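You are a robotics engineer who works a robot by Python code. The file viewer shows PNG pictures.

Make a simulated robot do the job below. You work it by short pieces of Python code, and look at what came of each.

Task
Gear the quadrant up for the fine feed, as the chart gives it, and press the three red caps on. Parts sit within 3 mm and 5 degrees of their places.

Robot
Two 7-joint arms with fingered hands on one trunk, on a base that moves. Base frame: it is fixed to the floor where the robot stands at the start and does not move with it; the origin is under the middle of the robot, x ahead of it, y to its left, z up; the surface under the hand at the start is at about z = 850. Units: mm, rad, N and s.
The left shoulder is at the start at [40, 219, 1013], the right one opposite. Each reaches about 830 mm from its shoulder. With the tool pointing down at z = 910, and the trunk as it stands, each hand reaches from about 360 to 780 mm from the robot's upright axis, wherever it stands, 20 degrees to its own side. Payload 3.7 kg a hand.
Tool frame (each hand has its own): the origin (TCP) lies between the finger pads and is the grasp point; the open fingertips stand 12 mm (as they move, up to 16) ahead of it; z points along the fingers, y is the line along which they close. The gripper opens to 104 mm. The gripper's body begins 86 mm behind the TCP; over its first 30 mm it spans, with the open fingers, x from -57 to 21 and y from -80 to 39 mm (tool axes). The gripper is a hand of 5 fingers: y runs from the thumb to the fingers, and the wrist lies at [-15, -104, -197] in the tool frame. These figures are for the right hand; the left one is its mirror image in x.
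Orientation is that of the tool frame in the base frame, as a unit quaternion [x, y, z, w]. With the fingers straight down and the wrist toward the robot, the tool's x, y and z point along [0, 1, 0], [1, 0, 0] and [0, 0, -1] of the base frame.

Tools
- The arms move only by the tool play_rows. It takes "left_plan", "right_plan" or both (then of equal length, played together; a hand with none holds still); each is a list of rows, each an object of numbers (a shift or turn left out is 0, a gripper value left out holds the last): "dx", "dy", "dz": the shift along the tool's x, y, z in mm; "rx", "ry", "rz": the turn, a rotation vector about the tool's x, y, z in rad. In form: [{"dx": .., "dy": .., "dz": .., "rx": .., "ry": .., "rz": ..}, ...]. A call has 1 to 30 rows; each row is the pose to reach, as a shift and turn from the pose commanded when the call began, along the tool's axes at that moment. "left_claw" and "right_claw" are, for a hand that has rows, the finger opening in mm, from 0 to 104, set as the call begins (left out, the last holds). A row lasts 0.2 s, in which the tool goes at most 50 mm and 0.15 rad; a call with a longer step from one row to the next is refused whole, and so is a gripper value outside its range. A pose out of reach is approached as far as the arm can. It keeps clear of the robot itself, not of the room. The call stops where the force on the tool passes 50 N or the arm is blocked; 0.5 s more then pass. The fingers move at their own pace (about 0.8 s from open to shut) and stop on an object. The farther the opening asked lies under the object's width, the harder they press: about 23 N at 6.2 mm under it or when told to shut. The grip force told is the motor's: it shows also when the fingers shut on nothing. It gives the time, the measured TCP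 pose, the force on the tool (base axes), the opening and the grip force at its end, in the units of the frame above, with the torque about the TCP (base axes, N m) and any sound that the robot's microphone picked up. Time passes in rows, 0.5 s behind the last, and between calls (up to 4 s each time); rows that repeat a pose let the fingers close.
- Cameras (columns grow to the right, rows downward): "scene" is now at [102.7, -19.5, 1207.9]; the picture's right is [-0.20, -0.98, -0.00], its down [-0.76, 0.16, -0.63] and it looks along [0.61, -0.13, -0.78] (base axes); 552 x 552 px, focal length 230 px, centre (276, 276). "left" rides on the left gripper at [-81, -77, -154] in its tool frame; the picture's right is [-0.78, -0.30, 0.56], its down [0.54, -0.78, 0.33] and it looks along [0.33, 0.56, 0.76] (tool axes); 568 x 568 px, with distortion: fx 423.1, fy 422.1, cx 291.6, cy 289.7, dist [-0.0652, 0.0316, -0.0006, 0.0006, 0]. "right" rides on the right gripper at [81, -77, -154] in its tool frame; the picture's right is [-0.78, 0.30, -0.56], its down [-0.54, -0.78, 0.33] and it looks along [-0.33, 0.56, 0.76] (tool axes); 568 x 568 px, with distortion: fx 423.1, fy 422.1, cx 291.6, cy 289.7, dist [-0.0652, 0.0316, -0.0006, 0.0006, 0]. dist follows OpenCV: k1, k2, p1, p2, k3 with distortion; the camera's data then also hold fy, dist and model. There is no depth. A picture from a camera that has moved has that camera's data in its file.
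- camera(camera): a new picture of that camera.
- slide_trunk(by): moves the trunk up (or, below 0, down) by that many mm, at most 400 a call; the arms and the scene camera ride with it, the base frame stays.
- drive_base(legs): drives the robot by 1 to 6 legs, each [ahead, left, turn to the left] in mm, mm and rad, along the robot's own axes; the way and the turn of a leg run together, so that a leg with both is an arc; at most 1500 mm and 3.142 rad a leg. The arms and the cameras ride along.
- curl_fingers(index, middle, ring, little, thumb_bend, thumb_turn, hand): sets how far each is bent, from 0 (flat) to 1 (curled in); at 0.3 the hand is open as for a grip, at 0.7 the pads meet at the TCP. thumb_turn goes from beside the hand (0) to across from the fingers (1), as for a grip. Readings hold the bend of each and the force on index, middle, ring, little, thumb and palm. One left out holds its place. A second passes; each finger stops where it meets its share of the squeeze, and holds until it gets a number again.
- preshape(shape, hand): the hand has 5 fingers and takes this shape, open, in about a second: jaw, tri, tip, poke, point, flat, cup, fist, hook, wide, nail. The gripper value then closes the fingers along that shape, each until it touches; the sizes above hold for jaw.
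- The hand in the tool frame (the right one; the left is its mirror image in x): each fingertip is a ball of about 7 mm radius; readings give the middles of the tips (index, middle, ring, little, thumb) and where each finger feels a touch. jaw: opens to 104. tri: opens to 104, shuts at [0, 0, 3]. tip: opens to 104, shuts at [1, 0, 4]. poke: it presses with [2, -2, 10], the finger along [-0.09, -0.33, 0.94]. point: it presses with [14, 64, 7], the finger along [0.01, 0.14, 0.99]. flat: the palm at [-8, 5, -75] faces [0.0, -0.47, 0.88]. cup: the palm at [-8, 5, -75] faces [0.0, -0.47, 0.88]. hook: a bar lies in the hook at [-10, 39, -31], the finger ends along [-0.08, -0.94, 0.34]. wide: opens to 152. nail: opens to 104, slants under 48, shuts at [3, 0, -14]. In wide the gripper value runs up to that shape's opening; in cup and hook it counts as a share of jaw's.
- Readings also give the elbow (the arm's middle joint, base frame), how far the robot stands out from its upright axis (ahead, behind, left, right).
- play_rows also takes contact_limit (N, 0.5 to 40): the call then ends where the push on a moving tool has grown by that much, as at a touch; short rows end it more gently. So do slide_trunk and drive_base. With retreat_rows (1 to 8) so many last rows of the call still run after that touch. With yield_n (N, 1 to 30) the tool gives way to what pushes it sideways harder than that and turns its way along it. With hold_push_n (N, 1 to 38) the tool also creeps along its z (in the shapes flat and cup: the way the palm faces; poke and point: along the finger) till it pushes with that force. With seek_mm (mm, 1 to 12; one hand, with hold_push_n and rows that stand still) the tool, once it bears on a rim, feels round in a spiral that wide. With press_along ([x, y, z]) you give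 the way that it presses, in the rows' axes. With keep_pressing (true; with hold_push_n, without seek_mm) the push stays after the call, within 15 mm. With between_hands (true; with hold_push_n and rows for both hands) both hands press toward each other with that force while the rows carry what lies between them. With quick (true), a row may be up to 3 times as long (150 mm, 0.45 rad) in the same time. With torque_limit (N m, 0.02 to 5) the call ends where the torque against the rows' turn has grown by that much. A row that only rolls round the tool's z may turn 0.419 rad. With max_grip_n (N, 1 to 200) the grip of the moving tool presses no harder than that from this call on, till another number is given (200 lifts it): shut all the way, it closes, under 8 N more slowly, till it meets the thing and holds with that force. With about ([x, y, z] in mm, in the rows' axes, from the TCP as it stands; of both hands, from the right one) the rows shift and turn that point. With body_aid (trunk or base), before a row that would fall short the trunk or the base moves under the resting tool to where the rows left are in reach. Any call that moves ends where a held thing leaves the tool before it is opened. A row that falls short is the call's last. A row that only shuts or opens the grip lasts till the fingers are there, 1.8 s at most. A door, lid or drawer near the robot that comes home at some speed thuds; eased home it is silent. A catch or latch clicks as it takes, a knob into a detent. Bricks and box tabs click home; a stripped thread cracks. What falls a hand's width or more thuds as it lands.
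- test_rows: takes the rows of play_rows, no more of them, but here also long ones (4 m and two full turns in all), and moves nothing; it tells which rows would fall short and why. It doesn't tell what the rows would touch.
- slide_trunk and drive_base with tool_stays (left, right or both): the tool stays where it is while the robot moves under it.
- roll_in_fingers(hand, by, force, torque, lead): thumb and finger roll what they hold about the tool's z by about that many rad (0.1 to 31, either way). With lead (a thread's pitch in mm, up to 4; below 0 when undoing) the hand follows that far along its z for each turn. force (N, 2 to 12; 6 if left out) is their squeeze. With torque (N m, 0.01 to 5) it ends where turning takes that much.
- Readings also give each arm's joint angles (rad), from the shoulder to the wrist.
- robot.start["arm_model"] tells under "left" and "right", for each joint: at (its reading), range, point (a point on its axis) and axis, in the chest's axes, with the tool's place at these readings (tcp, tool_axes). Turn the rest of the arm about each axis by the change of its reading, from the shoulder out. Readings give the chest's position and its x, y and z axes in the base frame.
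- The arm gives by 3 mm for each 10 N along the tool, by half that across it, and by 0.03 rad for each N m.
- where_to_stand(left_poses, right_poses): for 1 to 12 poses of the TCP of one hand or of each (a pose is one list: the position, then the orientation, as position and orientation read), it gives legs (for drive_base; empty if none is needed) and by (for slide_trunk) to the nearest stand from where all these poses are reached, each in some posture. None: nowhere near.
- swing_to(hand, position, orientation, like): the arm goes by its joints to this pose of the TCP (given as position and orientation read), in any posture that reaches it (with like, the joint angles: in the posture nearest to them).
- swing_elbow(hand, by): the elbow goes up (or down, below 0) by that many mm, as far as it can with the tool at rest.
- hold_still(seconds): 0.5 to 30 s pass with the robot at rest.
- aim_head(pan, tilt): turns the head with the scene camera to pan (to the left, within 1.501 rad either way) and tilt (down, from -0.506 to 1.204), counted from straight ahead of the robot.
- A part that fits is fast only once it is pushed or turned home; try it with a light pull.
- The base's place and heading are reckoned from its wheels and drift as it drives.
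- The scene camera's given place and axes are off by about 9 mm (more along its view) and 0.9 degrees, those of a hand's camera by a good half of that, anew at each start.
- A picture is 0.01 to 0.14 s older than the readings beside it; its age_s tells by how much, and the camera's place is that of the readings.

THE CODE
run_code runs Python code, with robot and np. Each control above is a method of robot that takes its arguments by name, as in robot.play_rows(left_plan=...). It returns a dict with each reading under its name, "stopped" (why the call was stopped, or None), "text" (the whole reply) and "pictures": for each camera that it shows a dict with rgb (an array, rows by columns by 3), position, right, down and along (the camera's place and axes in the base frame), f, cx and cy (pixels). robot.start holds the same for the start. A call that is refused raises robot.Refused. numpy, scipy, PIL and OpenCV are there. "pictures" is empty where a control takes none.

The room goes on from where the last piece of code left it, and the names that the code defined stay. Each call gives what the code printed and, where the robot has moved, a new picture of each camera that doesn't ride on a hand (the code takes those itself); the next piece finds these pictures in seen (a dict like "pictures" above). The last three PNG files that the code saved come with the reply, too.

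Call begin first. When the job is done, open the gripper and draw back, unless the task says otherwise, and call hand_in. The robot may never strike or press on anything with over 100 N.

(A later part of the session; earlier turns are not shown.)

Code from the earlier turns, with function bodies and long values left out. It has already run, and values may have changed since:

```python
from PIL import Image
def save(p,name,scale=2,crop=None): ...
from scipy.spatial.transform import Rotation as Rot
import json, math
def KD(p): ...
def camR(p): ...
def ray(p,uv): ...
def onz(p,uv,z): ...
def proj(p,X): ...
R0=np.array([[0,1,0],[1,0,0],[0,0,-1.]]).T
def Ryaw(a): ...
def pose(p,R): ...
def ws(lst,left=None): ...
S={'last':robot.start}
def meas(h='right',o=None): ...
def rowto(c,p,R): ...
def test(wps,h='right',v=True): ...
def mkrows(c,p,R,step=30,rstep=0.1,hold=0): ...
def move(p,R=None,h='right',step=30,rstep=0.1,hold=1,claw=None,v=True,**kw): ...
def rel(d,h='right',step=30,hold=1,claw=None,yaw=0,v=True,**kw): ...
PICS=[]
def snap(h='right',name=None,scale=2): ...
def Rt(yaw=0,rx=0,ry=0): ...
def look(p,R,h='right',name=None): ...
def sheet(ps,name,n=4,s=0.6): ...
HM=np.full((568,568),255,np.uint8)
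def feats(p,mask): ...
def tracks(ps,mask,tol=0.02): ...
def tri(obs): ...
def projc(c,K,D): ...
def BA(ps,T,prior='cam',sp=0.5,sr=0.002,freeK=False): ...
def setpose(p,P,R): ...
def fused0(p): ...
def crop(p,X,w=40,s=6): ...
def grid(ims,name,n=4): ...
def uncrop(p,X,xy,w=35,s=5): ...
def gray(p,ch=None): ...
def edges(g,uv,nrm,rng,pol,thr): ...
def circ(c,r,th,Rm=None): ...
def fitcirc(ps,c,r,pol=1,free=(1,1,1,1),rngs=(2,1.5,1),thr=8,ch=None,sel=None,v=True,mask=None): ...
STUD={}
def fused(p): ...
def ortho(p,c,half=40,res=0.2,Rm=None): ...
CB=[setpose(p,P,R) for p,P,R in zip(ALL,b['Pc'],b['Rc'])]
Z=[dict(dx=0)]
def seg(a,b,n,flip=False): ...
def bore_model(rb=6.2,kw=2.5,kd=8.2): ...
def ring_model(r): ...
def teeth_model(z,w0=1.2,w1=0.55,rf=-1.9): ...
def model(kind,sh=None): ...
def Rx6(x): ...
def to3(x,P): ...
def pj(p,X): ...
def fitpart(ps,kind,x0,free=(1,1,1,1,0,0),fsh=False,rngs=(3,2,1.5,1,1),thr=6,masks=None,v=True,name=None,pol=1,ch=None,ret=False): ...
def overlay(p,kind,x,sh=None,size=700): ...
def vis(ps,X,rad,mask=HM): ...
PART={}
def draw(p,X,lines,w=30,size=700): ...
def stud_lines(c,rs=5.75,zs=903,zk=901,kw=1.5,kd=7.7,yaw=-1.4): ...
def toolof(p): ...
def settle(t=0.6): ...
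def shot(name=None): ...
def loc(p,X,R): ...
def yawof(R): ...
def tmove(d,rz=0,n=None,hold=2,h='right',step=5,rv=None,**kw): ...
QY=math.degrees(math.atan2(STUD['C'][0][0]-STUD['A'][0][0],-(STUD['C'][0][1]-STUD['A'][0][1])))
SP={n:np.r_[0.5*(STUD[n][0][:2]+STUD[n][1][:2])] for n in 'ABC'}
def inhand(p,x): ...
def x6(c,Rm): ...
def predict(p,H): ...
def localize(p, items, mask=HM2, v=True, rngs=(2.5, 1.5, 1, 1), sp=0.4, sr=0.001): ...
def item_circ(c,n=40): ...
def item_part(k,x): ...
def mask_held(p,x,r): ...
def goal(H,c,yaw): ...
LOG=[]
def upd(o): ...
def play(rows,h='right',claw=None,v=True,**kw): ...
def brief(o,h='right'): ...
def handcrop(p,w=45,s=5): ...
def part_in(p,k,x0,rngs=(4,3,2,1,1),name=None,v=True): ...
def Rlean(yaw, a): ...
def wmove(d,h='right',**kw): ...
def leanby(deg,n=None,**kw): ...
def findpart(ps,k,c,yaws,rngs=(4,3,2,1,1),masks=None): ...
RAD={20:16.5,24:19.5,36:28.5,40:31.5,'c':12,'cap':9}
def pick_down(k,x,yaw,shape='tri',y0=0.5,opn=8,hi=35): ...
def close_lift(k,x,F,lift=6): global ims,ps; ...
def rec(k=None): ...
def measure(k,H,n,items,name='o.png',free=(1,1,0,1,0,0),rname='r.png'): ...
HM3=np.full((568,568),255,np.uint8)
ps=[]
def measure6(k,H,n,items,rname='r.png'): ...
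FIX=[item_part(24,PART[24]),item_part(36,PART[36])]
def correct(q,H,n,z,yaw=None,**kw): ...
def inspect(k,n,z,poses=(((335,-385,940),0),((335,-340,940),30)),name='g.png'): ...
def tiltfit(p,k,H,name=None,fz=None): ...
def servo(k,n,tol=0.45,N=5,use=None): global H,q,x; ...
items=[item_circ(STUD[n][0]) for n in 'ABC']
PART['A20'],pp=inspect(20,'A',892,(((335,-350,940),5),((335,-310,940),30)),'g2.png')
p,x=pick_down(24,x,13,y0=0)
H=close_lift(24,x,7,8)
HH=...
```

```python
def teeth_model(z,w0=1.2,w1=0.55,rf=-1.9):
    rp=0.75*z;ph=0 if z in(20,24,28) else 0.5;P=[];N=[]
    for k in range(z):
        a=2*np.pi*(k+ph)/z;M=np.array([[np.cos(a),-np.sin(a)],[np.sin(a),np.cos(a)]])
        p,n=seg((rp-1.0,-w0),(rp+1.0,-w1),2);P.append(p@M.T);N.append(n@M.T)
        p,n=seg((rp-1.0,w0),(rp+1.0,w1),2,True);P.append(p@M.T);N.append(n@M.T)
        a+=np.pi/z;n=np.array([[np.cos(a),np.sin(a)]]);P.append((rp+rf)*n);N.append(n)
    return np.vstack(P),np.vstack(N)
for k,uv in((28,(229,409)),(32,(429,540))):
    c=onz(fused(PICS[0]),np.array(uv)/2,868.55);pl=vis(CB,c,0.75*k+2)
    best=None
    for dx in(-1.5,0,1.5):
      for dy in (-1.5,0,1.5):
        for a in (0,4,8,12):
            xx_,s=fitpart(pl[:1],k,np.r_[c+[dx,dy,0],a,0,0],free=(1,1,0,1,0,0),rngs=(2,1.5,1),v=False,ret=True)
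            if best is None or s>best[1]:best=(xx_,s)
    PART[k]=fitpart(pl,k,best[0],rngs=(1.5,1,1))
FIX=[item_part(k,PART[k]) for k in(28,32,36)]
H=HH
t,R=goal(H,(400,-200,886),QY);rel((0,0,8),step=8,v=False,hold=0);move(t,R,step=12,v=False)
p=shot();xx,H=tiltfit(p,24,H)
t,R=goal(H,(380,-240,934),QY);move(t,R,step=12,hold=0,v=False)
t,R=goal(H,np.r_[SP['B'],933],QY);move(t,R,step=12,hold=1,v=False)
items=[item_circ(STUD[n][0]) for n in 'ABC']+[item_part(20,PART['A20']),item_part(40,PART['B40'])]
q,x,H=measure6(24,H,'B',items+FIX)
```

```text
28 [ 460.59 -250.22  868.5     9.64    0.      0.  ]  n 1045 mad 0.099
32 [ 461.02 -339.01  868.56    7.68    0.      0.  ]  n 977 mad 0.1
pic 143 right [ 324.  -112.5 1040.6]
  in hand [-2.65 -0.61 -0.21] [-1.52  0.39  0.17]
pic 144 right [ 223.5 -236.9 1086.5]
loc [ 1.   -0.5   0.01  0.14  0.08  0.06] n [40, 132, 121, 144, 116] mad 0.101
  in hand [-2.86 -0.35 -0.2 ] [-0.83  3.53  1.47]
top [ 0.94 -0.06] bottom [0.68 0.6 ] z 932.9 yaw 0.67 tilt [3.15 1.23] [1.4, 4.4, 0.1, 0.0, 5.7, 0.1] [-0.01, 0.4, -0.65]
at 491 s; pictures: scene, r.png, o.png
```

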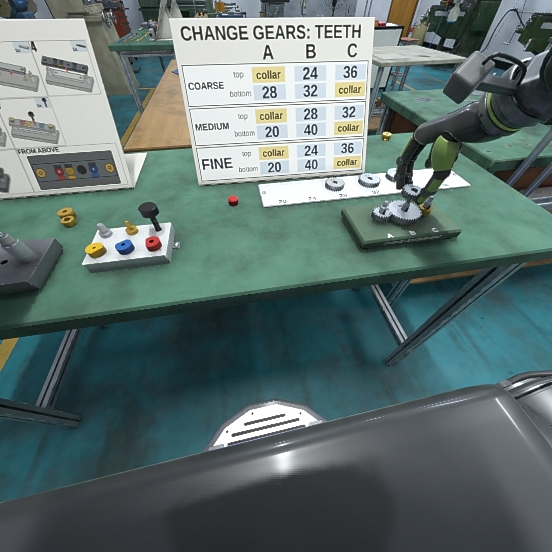

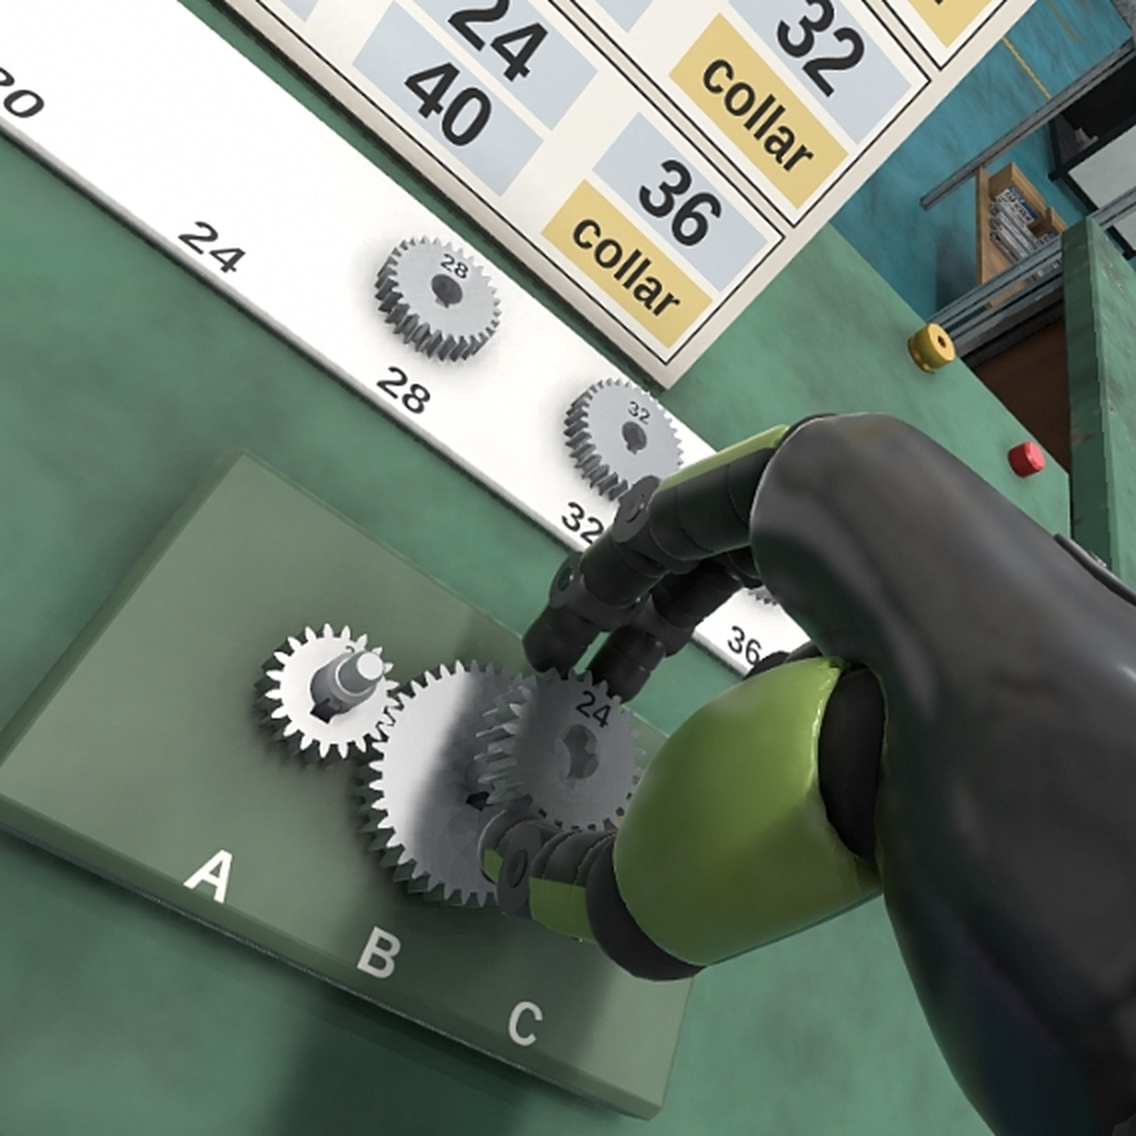

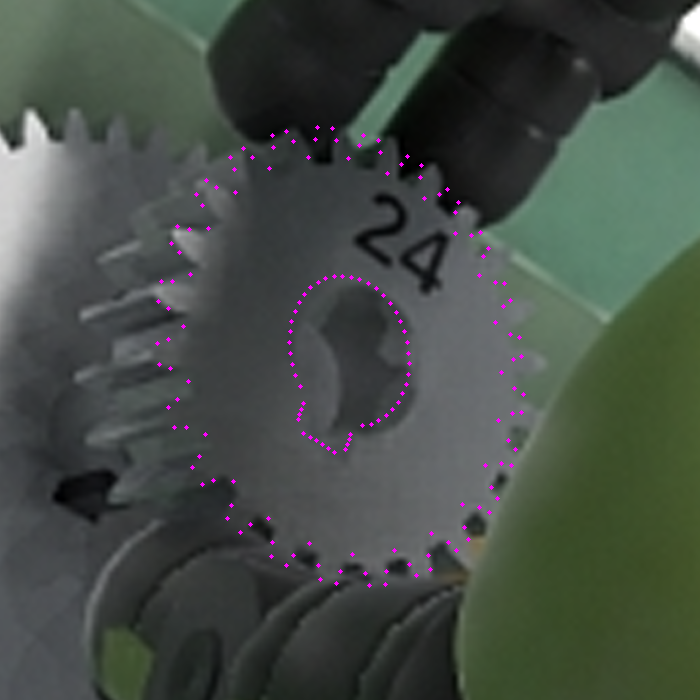

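```python
def tiltfit(p,k,H,name=None,fz=None,wide=True):
    fz=(k in(36,40)) if fz is None else fz
    x0=predict(p,H);best=None
    offs=[(0,0,0)]+([(dx,dy,da) for dx in(-1.3,0,1.3) for dy in(-1.3,0,1.3) for da in(-3,3)] if wide else [])
    for dx,dy,da in offs:
        x,s=fitpart([p],k,x0+[dx,dy,0,da,0,0],free=(1,1,0,1,0,0),rngs=(2,1.5,1),v=False,masks=HM3,pol=0,thr=4,ret=True)
        if best is None or s>best[1]:best=(x,s)
    x,s=fitpart([p],k,best[0],free=(1,1,fz,1,1,1),rngs=(1.5,1.2,1,1),v=False,name=name,masks=HM3,pol=0,thr=4,ret=True)
    HH=inhand(p,x);print('  in hand',HH[0],x6(HH[0],R0@HH[1])[3:],'score',round(s));return x,HH
H0=(H[0],inhand(p,xx)[1])
x,H=tiltfit(q,24,H0,'o.png');print(x[:2]-SP['B'],x[3]-QY,x[4:]);tiltfit(q,24,H,fz=1,wide=False)
for l in LOG[-8:]:print(l['clock'],l['right_finger forces'],l['right_fingertips'][:2],l['right_fingertips'][4])
```

```text
in hand [-3.89 -0.6  -0.2 ] [-3.37  0.93 -0.65] score 97
[ 0.69 -1.09] -1.866081185349549 [ 0.56 -0.89]
  in hand [-3.73 -0.74 -0.5 ] [-3.36  0.99 -0.56] score 99
482.1 [2.5, 4.0, 0.0, 0.0, 6.8, 0.0] [[9.6, 20.6, 4.1], [-9.4, 22.9, 4.0]] [-0.3, -25.6, 3.6]
482.7 [2.4, 4.1, 0.0, 0.1, 6.8, 0.1] [[9.6, 20.6, 4.1], [-9.4, 22.9, 4.0]] [-0.3, -25.6, 3.6]
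483.3 [2.5, 4.0, 0.0, 0.0, 6.7, 0.0] [[9.6, 20.6, 4.1], [-9.4, 22.9, 4.0]] [-0.3, -25.6, 3.6]
484.9 [2.2, 3.6, 0.0, 0.0, 6.2, 0.0] [[9.6, 20.6, 4.1], [-9.4, 22.9, 4.0]] [1.7, -25.3, 3.3]
485.5 [2.3, 3.7, 0.0, 0.1, 6.4, 0.1] [[9.6, 20.6, 4.1], [-9.4, 22.9, 4.0]] [1.7, -25.3, 3.3]
487.3 [2.2, 3.7, 0.1, 0.0, 6.3, 0.1] [[9.6, 20.6, 4.1], [-9.4, 22.9, 4.0]] [1.7, -25.3, 3.3]
490.3 [1.3, 4.4, 0.0, 0.1, 5.7, 0.1] [[8.9, 19.6, 2.3], [-9.2, 23.3, 3.7]] [-1.0, -25.2, 2.6]
490.9 [1.4, 4.4, 0.1, 0.0, 5.7, 0.1] [[8.9, 19.6, 2.3], [-9.2, 23.3, 3.7]] [-1.0, -25.2, 2.6]
at 491 s; pictures: o.png
```

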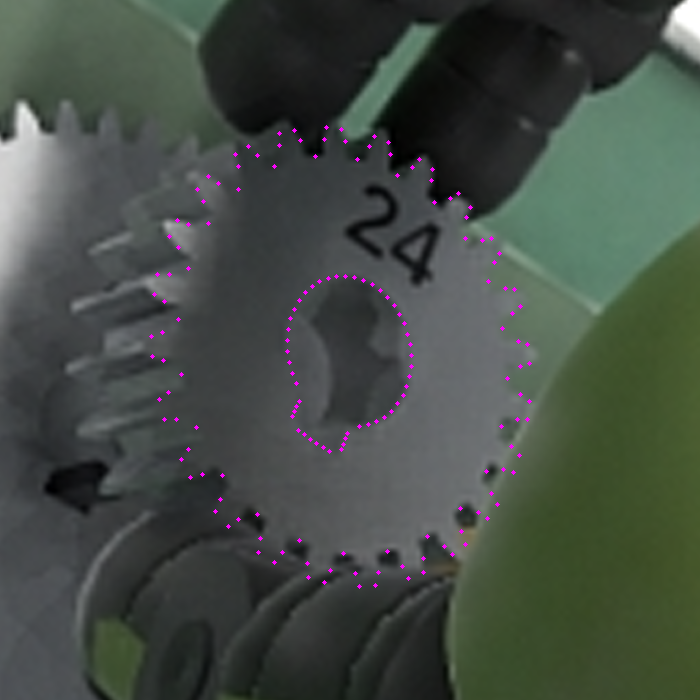

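```python
t,R=toolof(q);tg,Rg=goal(H,np.r_[SP['B'],931],QY)
tmove(R.T@(tg-t),rv=Rot.from_matrix(R.T@Rg).as_rotvec(),hold=0,v=False)
o=wmove((0,0,-11),step=3,hold=1,contact_limit=2)
q,x,H=measure6(24,H,'B',items+FIX)
```

```text
t=492.8 p=[302.9, -319.9, 919.1] F=[-0.7, 0.0, -0.9] T=[0.01, 0.01, -0.03] gap=32.3 grip=6.9 ff=[1.5, 4.4, 0.0, 0.0, 5.7, 0.1]
   right_touch: [[5.5, 16.4, 2.5], [-10.8, 18.3, 3.5], None, None, [-0.9, -20.4, 2.4]]
pic 145 right [ 224.1 -238.1 1073. ]
loc [-0.82  0.06  0.09  0.14 -0.17  0.08] n [40, 132, 87, 144, 126] mad 0.101
  in hand [-3.88 -0.62 -0.2 ] [-3.46  1.11 -0.55] score 105
top [ 0.33 -0.19] bottom [ 0.37 -0.13] z 919.83 yaw -0.25 tilt [ 0.33 -0.2 ] [1.3, 4.4, 0.0, 0.0, 5.7, 0.0] [0.02, -0.16, -0.66]
at 493 s; pictures: scene, r.png, o.png
```

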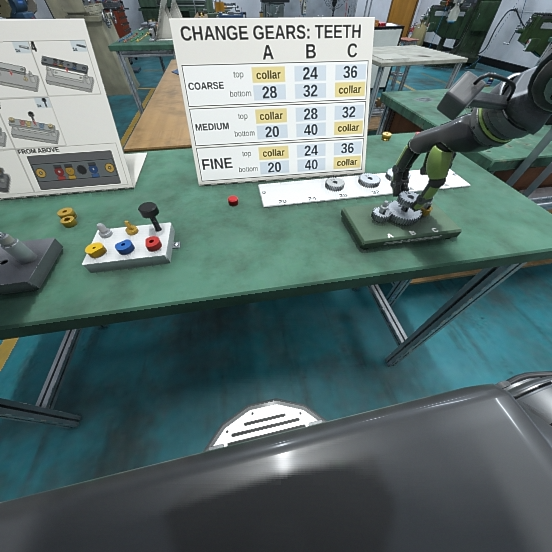

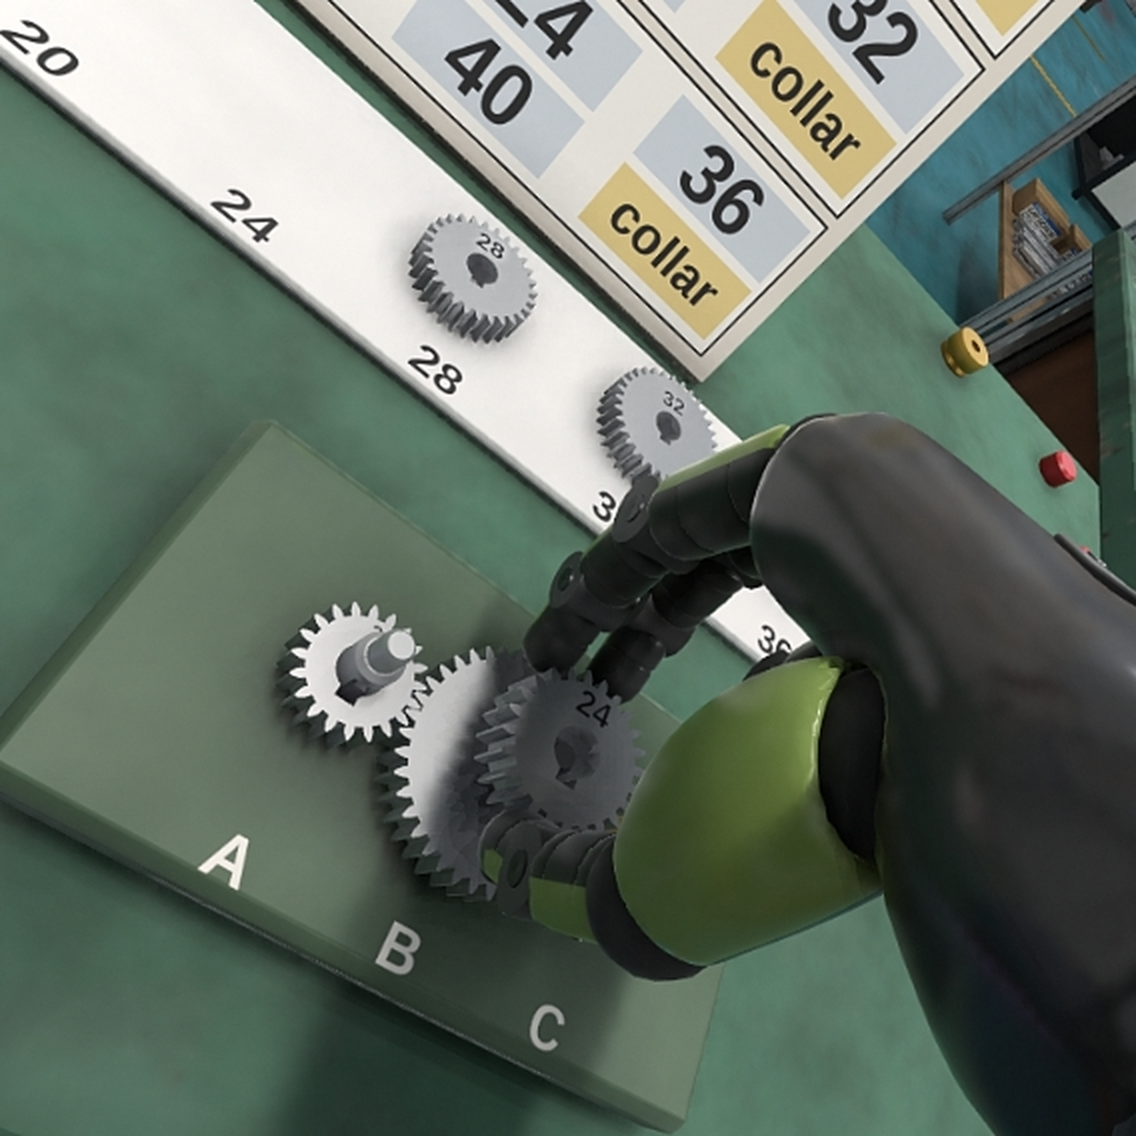

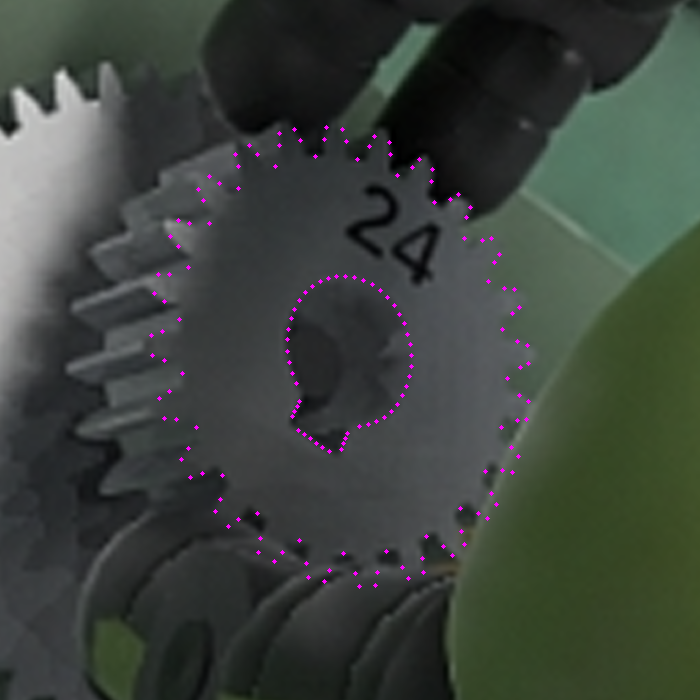

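```python
o=wmove((-0.3,0.1,-17),step=0.8,hold=1,contact_limit=2.5)
q,x,H=measure6(24,H,'B',items+FIX)
```

```text
t=498.7 p=[301.3, -319.4, 903.4] F=[0.0, 0.1, -0.2] T=[-0.03, 0.0, 0.0] gap=32.1 grip=6.8 ff=[2.4, 5.3, 0.0, 0.0, 6.8, 0.0]
   right_touch: [[5.2, 17.8, 4.1], [-7.3, 19.3, 4.1], None, None, [-0.3, -19.0, 3.1]]
   stopped in row 23 (right hand): the force on the tool changed by as much as was asked; the commanded pose now lies on the row's line, as far along as the tool got
pic 146 right [ 222.2 -238.1 1059.1]
loc [ 0.04  0.05  0.06  0.06 -0.19 -0.02] n [40, 125, 63, 145, 136] mad 0.101
  in hand [-3.96 -0.31 -0.2 ] [-2.43  1.01 -0.38] score 90
top [-0.29  0.01] bottom [-0.29  0.06] z 904.94 yaw 0.8 tilt [ 0.25 -0.01] [2.4, 5.3, 0.0, 0.0, 6.7, 0.0] [-0.28, 0.1, -0.12]
at 499 s; pictures: scene, r.png, o.png
```

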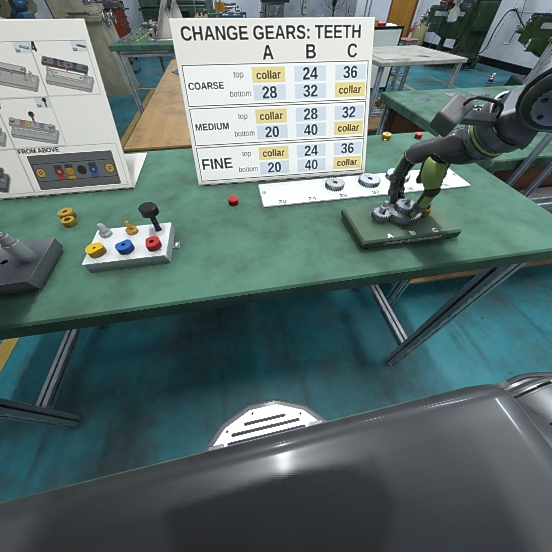

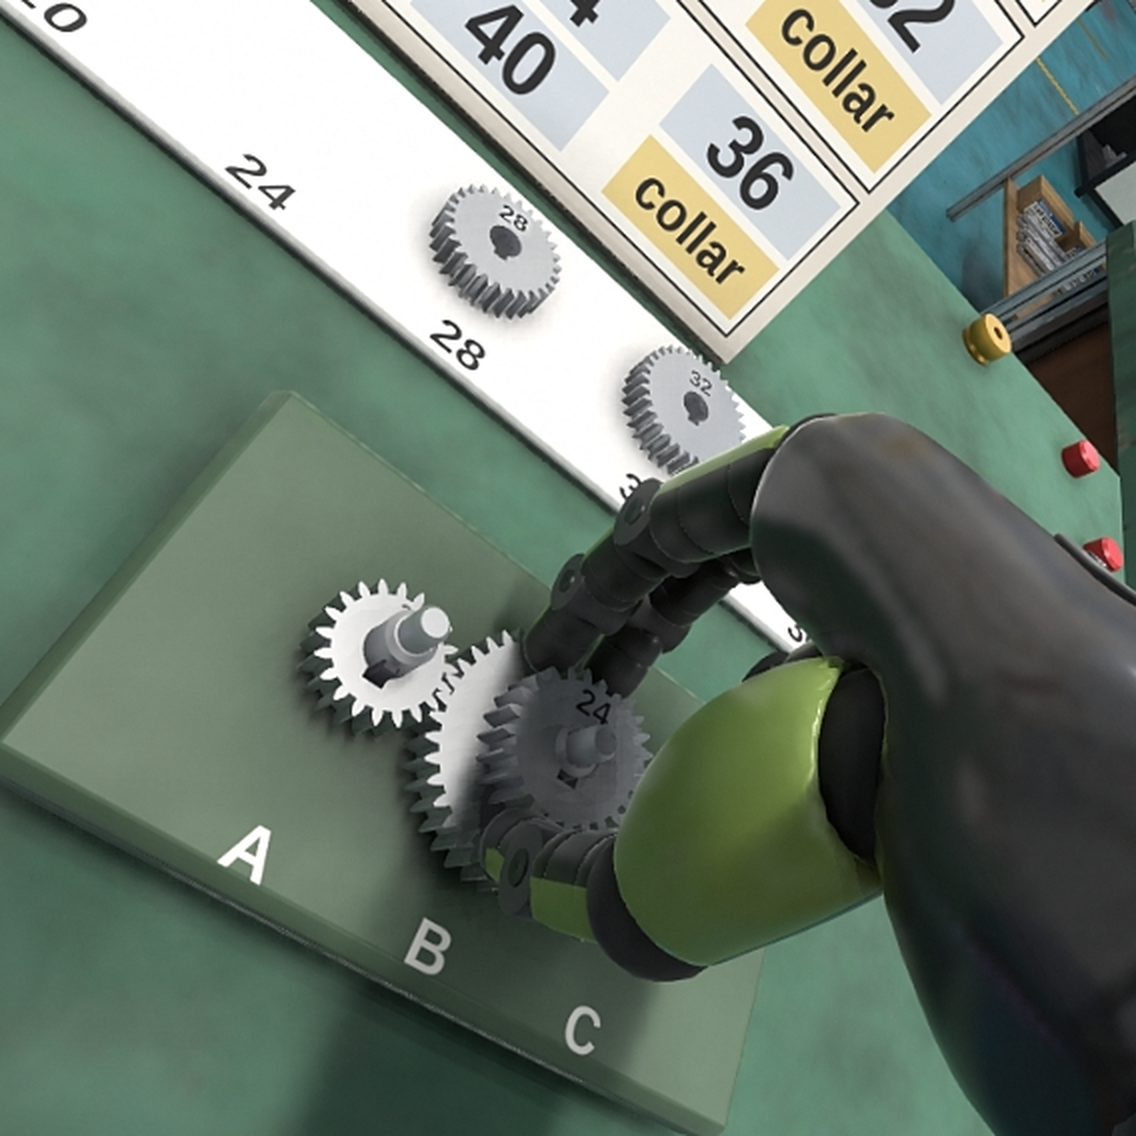

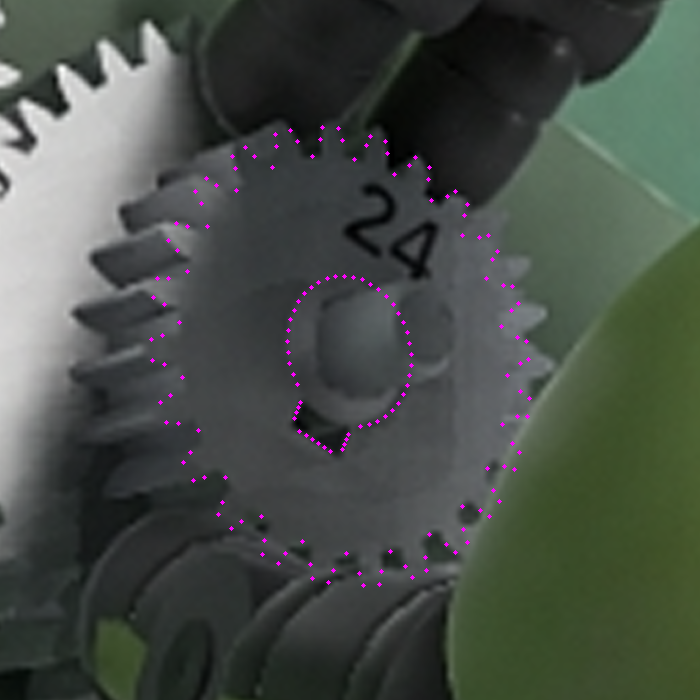

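```python
tmove((0,0,-0.4),rz=math.radians(0.7),v=False)
o=play(Z*4,claw=52,v=False)
wmove((0,0,42),step=10,v=False)
items=[item_circ(STUD[n][0]) for n in 'ABC']+[item_part(20,PART['A20'])]
PART['B24'],pp=inspect(24,'B',904.5,(((335,-370,945),5),((335,-330,945),30)),'g2.png')
PART['B40']=fitpart(pp,40,PART['B40'],free=(1,1,1,1,1,1),masks=HM,rngs=(2,1,1));print(PART['B40'][3]-QY)
def part_in(p,k,x0,rngs=(3,2,1.5,1,1),name=None,v=True):
    best=None
    for dx,dy in [(0,0),(1.3,0),(-1.3,0),(0,1.3),(0,-1.3)]:
        x,s=fitpart([p],k,np.array(x0,float)+[dx,dy,0,0,0,0],free=(1,1,0,1,0,0) if k!='cap' else (1,1,0,0,0,0),rngs=rngs,v=False,ret=True,pol=1 if k in('c','cap') else 0,thr=5,masks=HM3 if p['h']=='right' else None)
        if best is None or s>best[1]:best=(x,s)
    x=best[0]
    if v:print(k,x,'score',round(best[1]))
    if name: Image.fromarray(overlay(p,k,x)).save(name)
    return x,inhand(p,x)
def pick_down(k,x,yaw,shape='tri',y0=0.5,opn=8,hi=35,x0=0):
    D=2*RAD[k]
    if S['last']['right_shape']!=shape: upd(robot.preshape(shape=shape,hand='right'))
    move(np.r_[x[:2],x[2]+hi],Ryaw(yaw),claw=D+opn+6,v=False)
    move(np.r_[x[:2],x[2]+14],Ryaw(yaw),step=10,v=False)
    p=shot();x,H=part_in(p,k,x);d=H[0];print('in tool',d)
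    tmove((d[0]-x0,d[1]-y0,0),claw=D+opn,v=False)
    tmove((0,0,d[2]-2),step=4,contact_limit=3,v=False,hold=0)
    for i in range(3):
        p=shot();x,H=part_in(p,k,x,v=False);d=H[0];print('in tool',d)
        if abs(d[0]-x0)<0.6 and abs(d[1]-y0)<1.0: break
        tmove(((d[0]-x0)*0.8,(d[1]-y0)*0.8,0),v=False)
    o=tmove((0,0,6),step=0.75,hold=0,contact_limit=2)
    p=shot();x,H=part_in(p,k,x);print('in tool',H[0])
    return p,x
move((400,-400,940),Ryaw(6),v=False,claw=71)
p,x=pick_down(36,PART[36].copy(),6,y0=0)
```

```text
pic 147 right [ 251.  -294.3 1097.9]
loc [-0.79  0.03  0.57 -0.14 -0.26  0.  ] n [40, 40, 33, 110] mad 0.194
pic 148 right [ 226.5 -297.6 1099.9]
loc [-0.1  -0.6   0.01 -0.13  0.02  0.03] n [40, 40, 134] mad 0.101
24 [ 301.04 -323.31  905.     -1.32   -0.01   -0.01]  n 313 mad 0.1
off [-0.33  0.01] z 905.0046198323824 yaw 0.0843734674420622
40 [ 301.57 -323.24  892.67   -1.62    0.1    -0.06]  n 414 mad 0.101
-0.21991156643969356
pic 149 right [ 383.6 -345.5 1036.9]
36 [ 469.23 -419.35  868.55    5.7     0.      0.  ] score 170
in tool [-0.16  1.3  13.72]
pic 150 right [ 384.5 -345.6 1025.5]
in tool [0.5  0.04 2.33]
t=516.7 p=[468.8, -420.9, 867.0] F=[0.8, 0.3, 1.0] T=[-0.02, 0.02, 0.02] gap=65.9 grip=0.2 ff=[0.0, 0.0, 0.0, 0.0, 0.5, 0.0]
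   right_touch: [None, None, None, None, [3.5, -46.2, 11.5]]
   stopped in row 7 (right hand): the force on the tool changed by as much as was asked; the commanded pose now lies on the row's line, as far along as the tool got
pic 151 right [ 384.4 -346.5 1020.7]
36 [ 467.99 -419.35  868.55    5.7     0.      0.  ] score 132
in tool [ 1.37 -0.5  -2.11]
at 517 s; pictures: scene, g2.png
```

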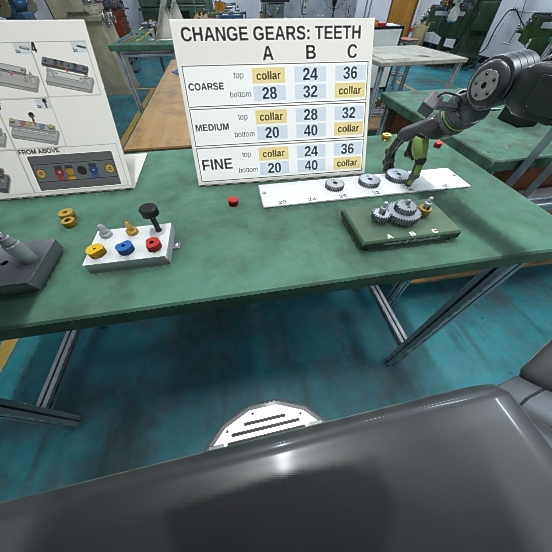

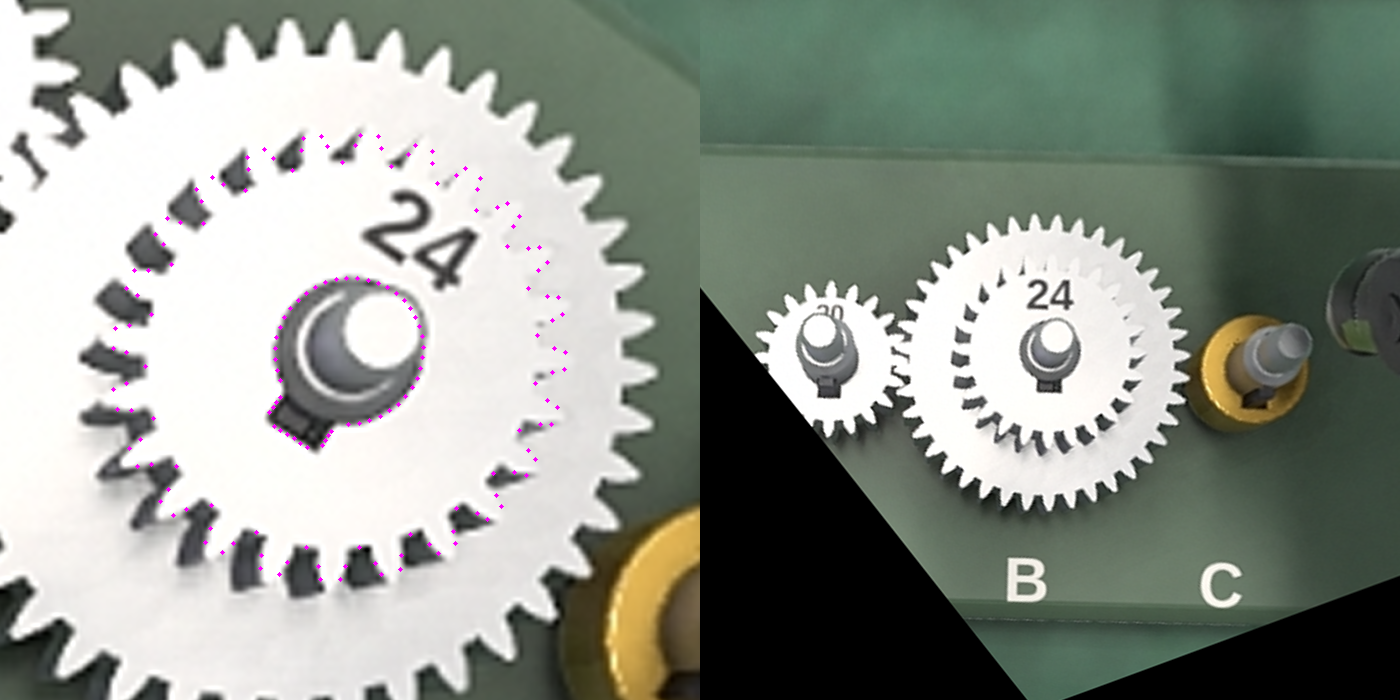

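```python
x,H=tiltfit(p,36,inhand(p,x),wide=False)
if abs(H[0][0])>0.7: tmove((H[0][0]*0.8,0,0),v=False)
H=close_lift(36,x,10,9)
for p in ps: xx,H=tiltfit(p,36,H)
settle(2);p=shot();xx,H=tiltfit(p,36,H,'o.png')
```

```text
in hand [ 0.87  0.01 -1.03] [-0.33  0.32 -0.36] score 152
t=521.5 p=[468.8, -421.0, 867.0] F=[-0.38, -0.21, 1.66] T=[-0.05, 0.04, 0.0] gap=49.8 grip=9.7 ff=[4.6, 5.1, 0.1, 0.0, 11.6, 0.1]
   right_touch: [[8.4, 26.0, 4.3], [-7.3, 26.6, 4.8], None, None, [1.0, -31.1, 3.4]]
pic 152 right [ 384.7 -346.5 1021. ]
    522.1 49.8 [4.7, 5.0, 0.0, 0.1, 11.6, 0.0] [[7.5, 25.9, 5.0], [-7.1, 26.7, 5.2], None, None, [1.3, -31.4, 4.2]] [-0.01, -0.05, 1.66]
36 [ 467.43 -420.19  867.46    5.86    0.03    0.1 ] score 142
closed [ 0.62 -1.33 -0.75] [-0.16  0.32 -0.38]
pic 153 right [ 385.4 -346.1 1028.8]
    523.8 49.7 [4.7, 4.9, 0.0, 0.1, 10.0, 0.0] [[8.0, 26.2, 3.7], [-7.1, 26.4, 3.9], None, None, [-0.4, -29.2, 3.3]] [-0.05, -0.06, -1.85]
pic 154 right [ 385.5 -346.1 1028.7]
    526.4 49.7 [4.8, 4.9, 0.0, 0.1, 10.1, 0.0] [[7.1, 25.7, 3.7], [-7.2, 26.7, 3.6], None, None, [0.5, -30.4, 3.3]] [-0.03, 0.16, -1.8]
36 [ 468.44 -419.58  875.22    5.85   -0.03    0.01] score 117
lifted [ 0.71 -1.34 -0.75] [-0.2   0.32 -0.38]
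36 [ 468.49 -419.58  875.16    5.83   -0.03    0.01] score 119
lifted [ 0.71 -1.35 -0.75] [-0.22  0.32 -0.38]
  in hand [ 0.63 -1.33 -0.75] [-0.14  0.34 -0.44] score 142
  in hand [ 0.6  -1.25 -0.44] [-0.19  0.93  0.03] score 144
  in hand [ 0.59 -1.25 -0.43] [-0.2   0.92  0.05] score 144
pic 155 right [ 385.5 -346.1 1028.7]
  in hand [ 0.58 -1.24 -0.4 ] [-0.2   0.92  0.03] score 146
at 529 s; pictures: scene, g.png, o.png
```

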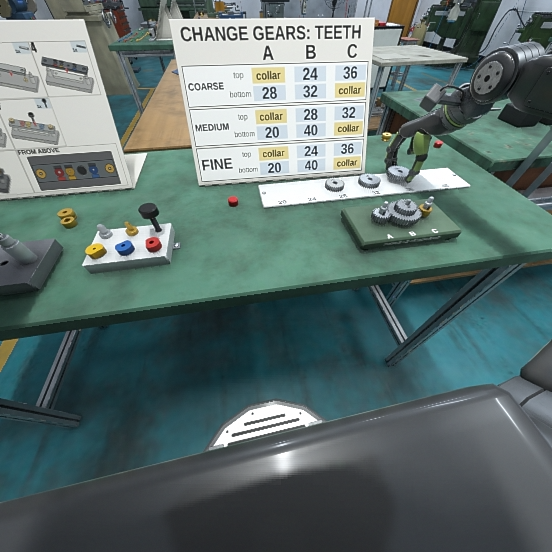

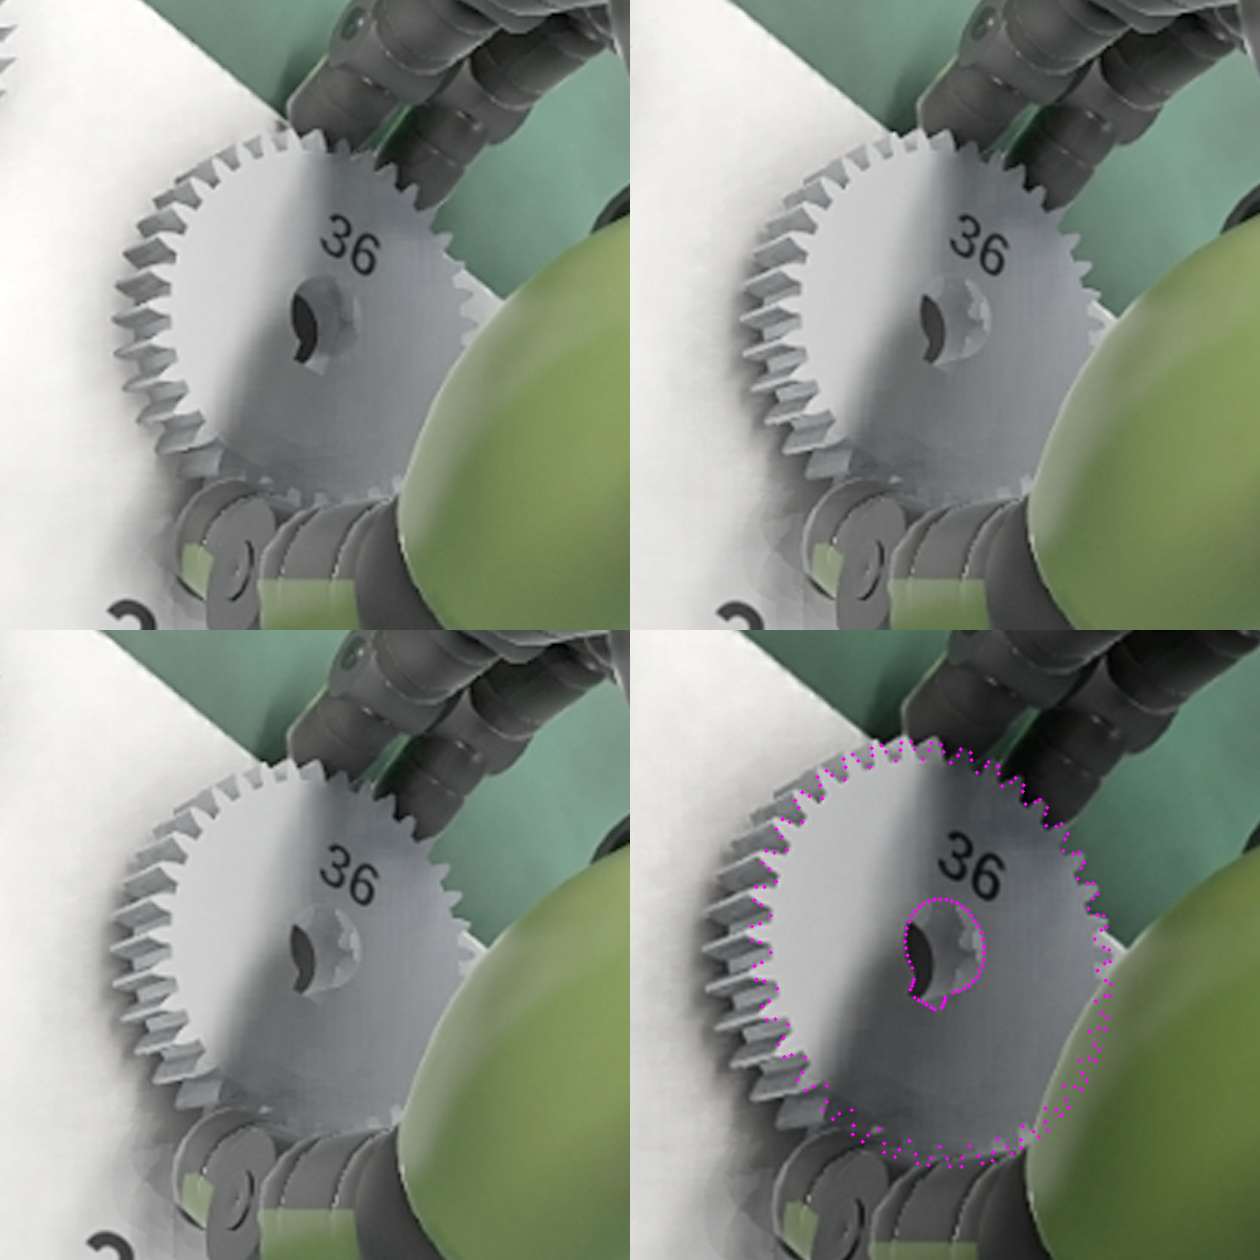

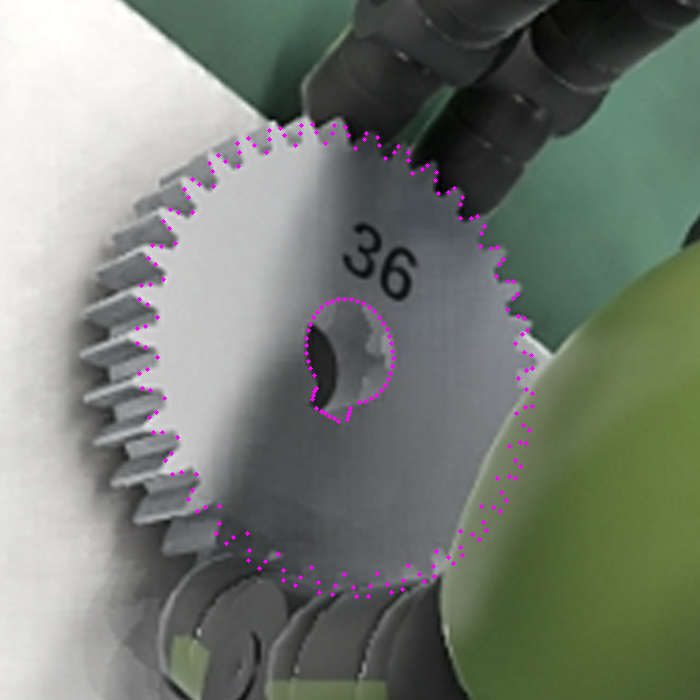

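```python
t,R=goal(H,(415,-430,900),QY);rel((0,0,12),step=8,v=False,hold=0);move(t,R,step=12,v=False,hold=0)
t,R=goal(H,(390,-410,934),QY);move(t,R,step=12,hold=0,v=False)
t,R=goal(H,np.r_[SP['C'],933],QY);move(t,R,step=12,hold=1,v=False)
FIX=[item_part(k,PART[k]) for k in(28,32)]
items=[item_circ(STUD[n][0]) for n in 'ABC']+[item_part(20,PART['A20']),item_part(24,PART['B24'])]
q,x,H=measure6(36,H,'C',items+FIX)
correct(q,H,'C',931,v=False);q,x,H=measure6(36,H,'C',items+FIX)
servo(36,'C',0.9)
o=wmove((0,0,920-x[2]),step=2,hold=1,contact_limit=2)
q,x,H=measure6(36,H,'C',items+FIX)
servo(36,'C',0.4)
```

```text
pic 156 right [ 226.4 -283.4 1087.4]
loc [ 0.47 -0.89 -0.1  -0.05 -0.11  0.07] n [40, 40, 137, 159, 144, 166] mad 0.101
  in hand [ 0.74 -1.7  -0.41] [-0.01 -1.09 -0.31] score 143
top [ 0.57 -0.22] bottom [ 0.56 -0.64] z 934.72 yaw 0.57 tilt [-2.03  0.04] [4.4, 5.5, 0.0, 0.1, 10.4, 0.0] [0.29, -0.09, -1.88]
pic 157 right [ 226.9 -288.8 1085.4]
loc [ 0.66  0.56 -0.22 -0.33 -0.16  0.  ] n [40, 40, 135, 160, 148, 161] mad 0.1
  in hand [ 0.74 -1.71 -0.44] [ 0.   -1.14 -0.3 ] score 156
top [0.98 0.36] bottom [1.05 0.33] z 930.75 yaw 0.09 tilt [-0.16 -0.31] [4.5, 5.6, 0.0, 0.0, 10.5, 0.0] [0.59, 0.27, -2.3]
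pic 158 right [ 226.7 -286.4 1085.4]
loc [-0.59 -0.95  0.22 -0.23 -0.01 -0.12] n [40, 39, 133, 159, 146, 161] mad 0.1
  in hand [ 0.74 -1.55 -0.16] [-0.1   0.22 -0.44] score 156
top [0.19 0.18] bottom [0.29 0.43] z 930.12 yaw -0.01 tilt [ 1.19 -0.49] [5.1, 4.8, 0.1, 0.1, 10.4, 0.0] [-0.04, 0.12, -2.37]
t=540.2 p=[302.0, -369.0, 920.2] F=[0.0, 0.6, -1.8] T=[-0.01, -0.01, -0.02] gap=49.2 grip=10.2 ff=[5.0, 4.9, 0.0, 0.0, 10.3, 0.1]
   right_touch: [[7.9, 26.1, 3.6], [-7.0, 26.1, 4.6], None, None, [0.1, -29.9, 2.9]]
pic 159 right [ 225.7 -287.7 1076.2]
loc [-0.02 -0.13 -0.35 -0.31 -0.32 -0.19] n [40, 40, 131, 145, 144, 169] mad 0.1
  in hand [ 0.75 -1.55 -0.18] [-0.09  0.24 -0.47] score 151
top [-0.34 -0.  ] bottom [-0.23  0.24] z 920.29 yaw -0.0 tilt [ 1.19 -0.51] [5.0, 4.8, 0.1, 0.0, 10.3, 0.0] [-0.1, -0.11, -2.1]
at 541 s; pictures: scene, r.png, o.png
```

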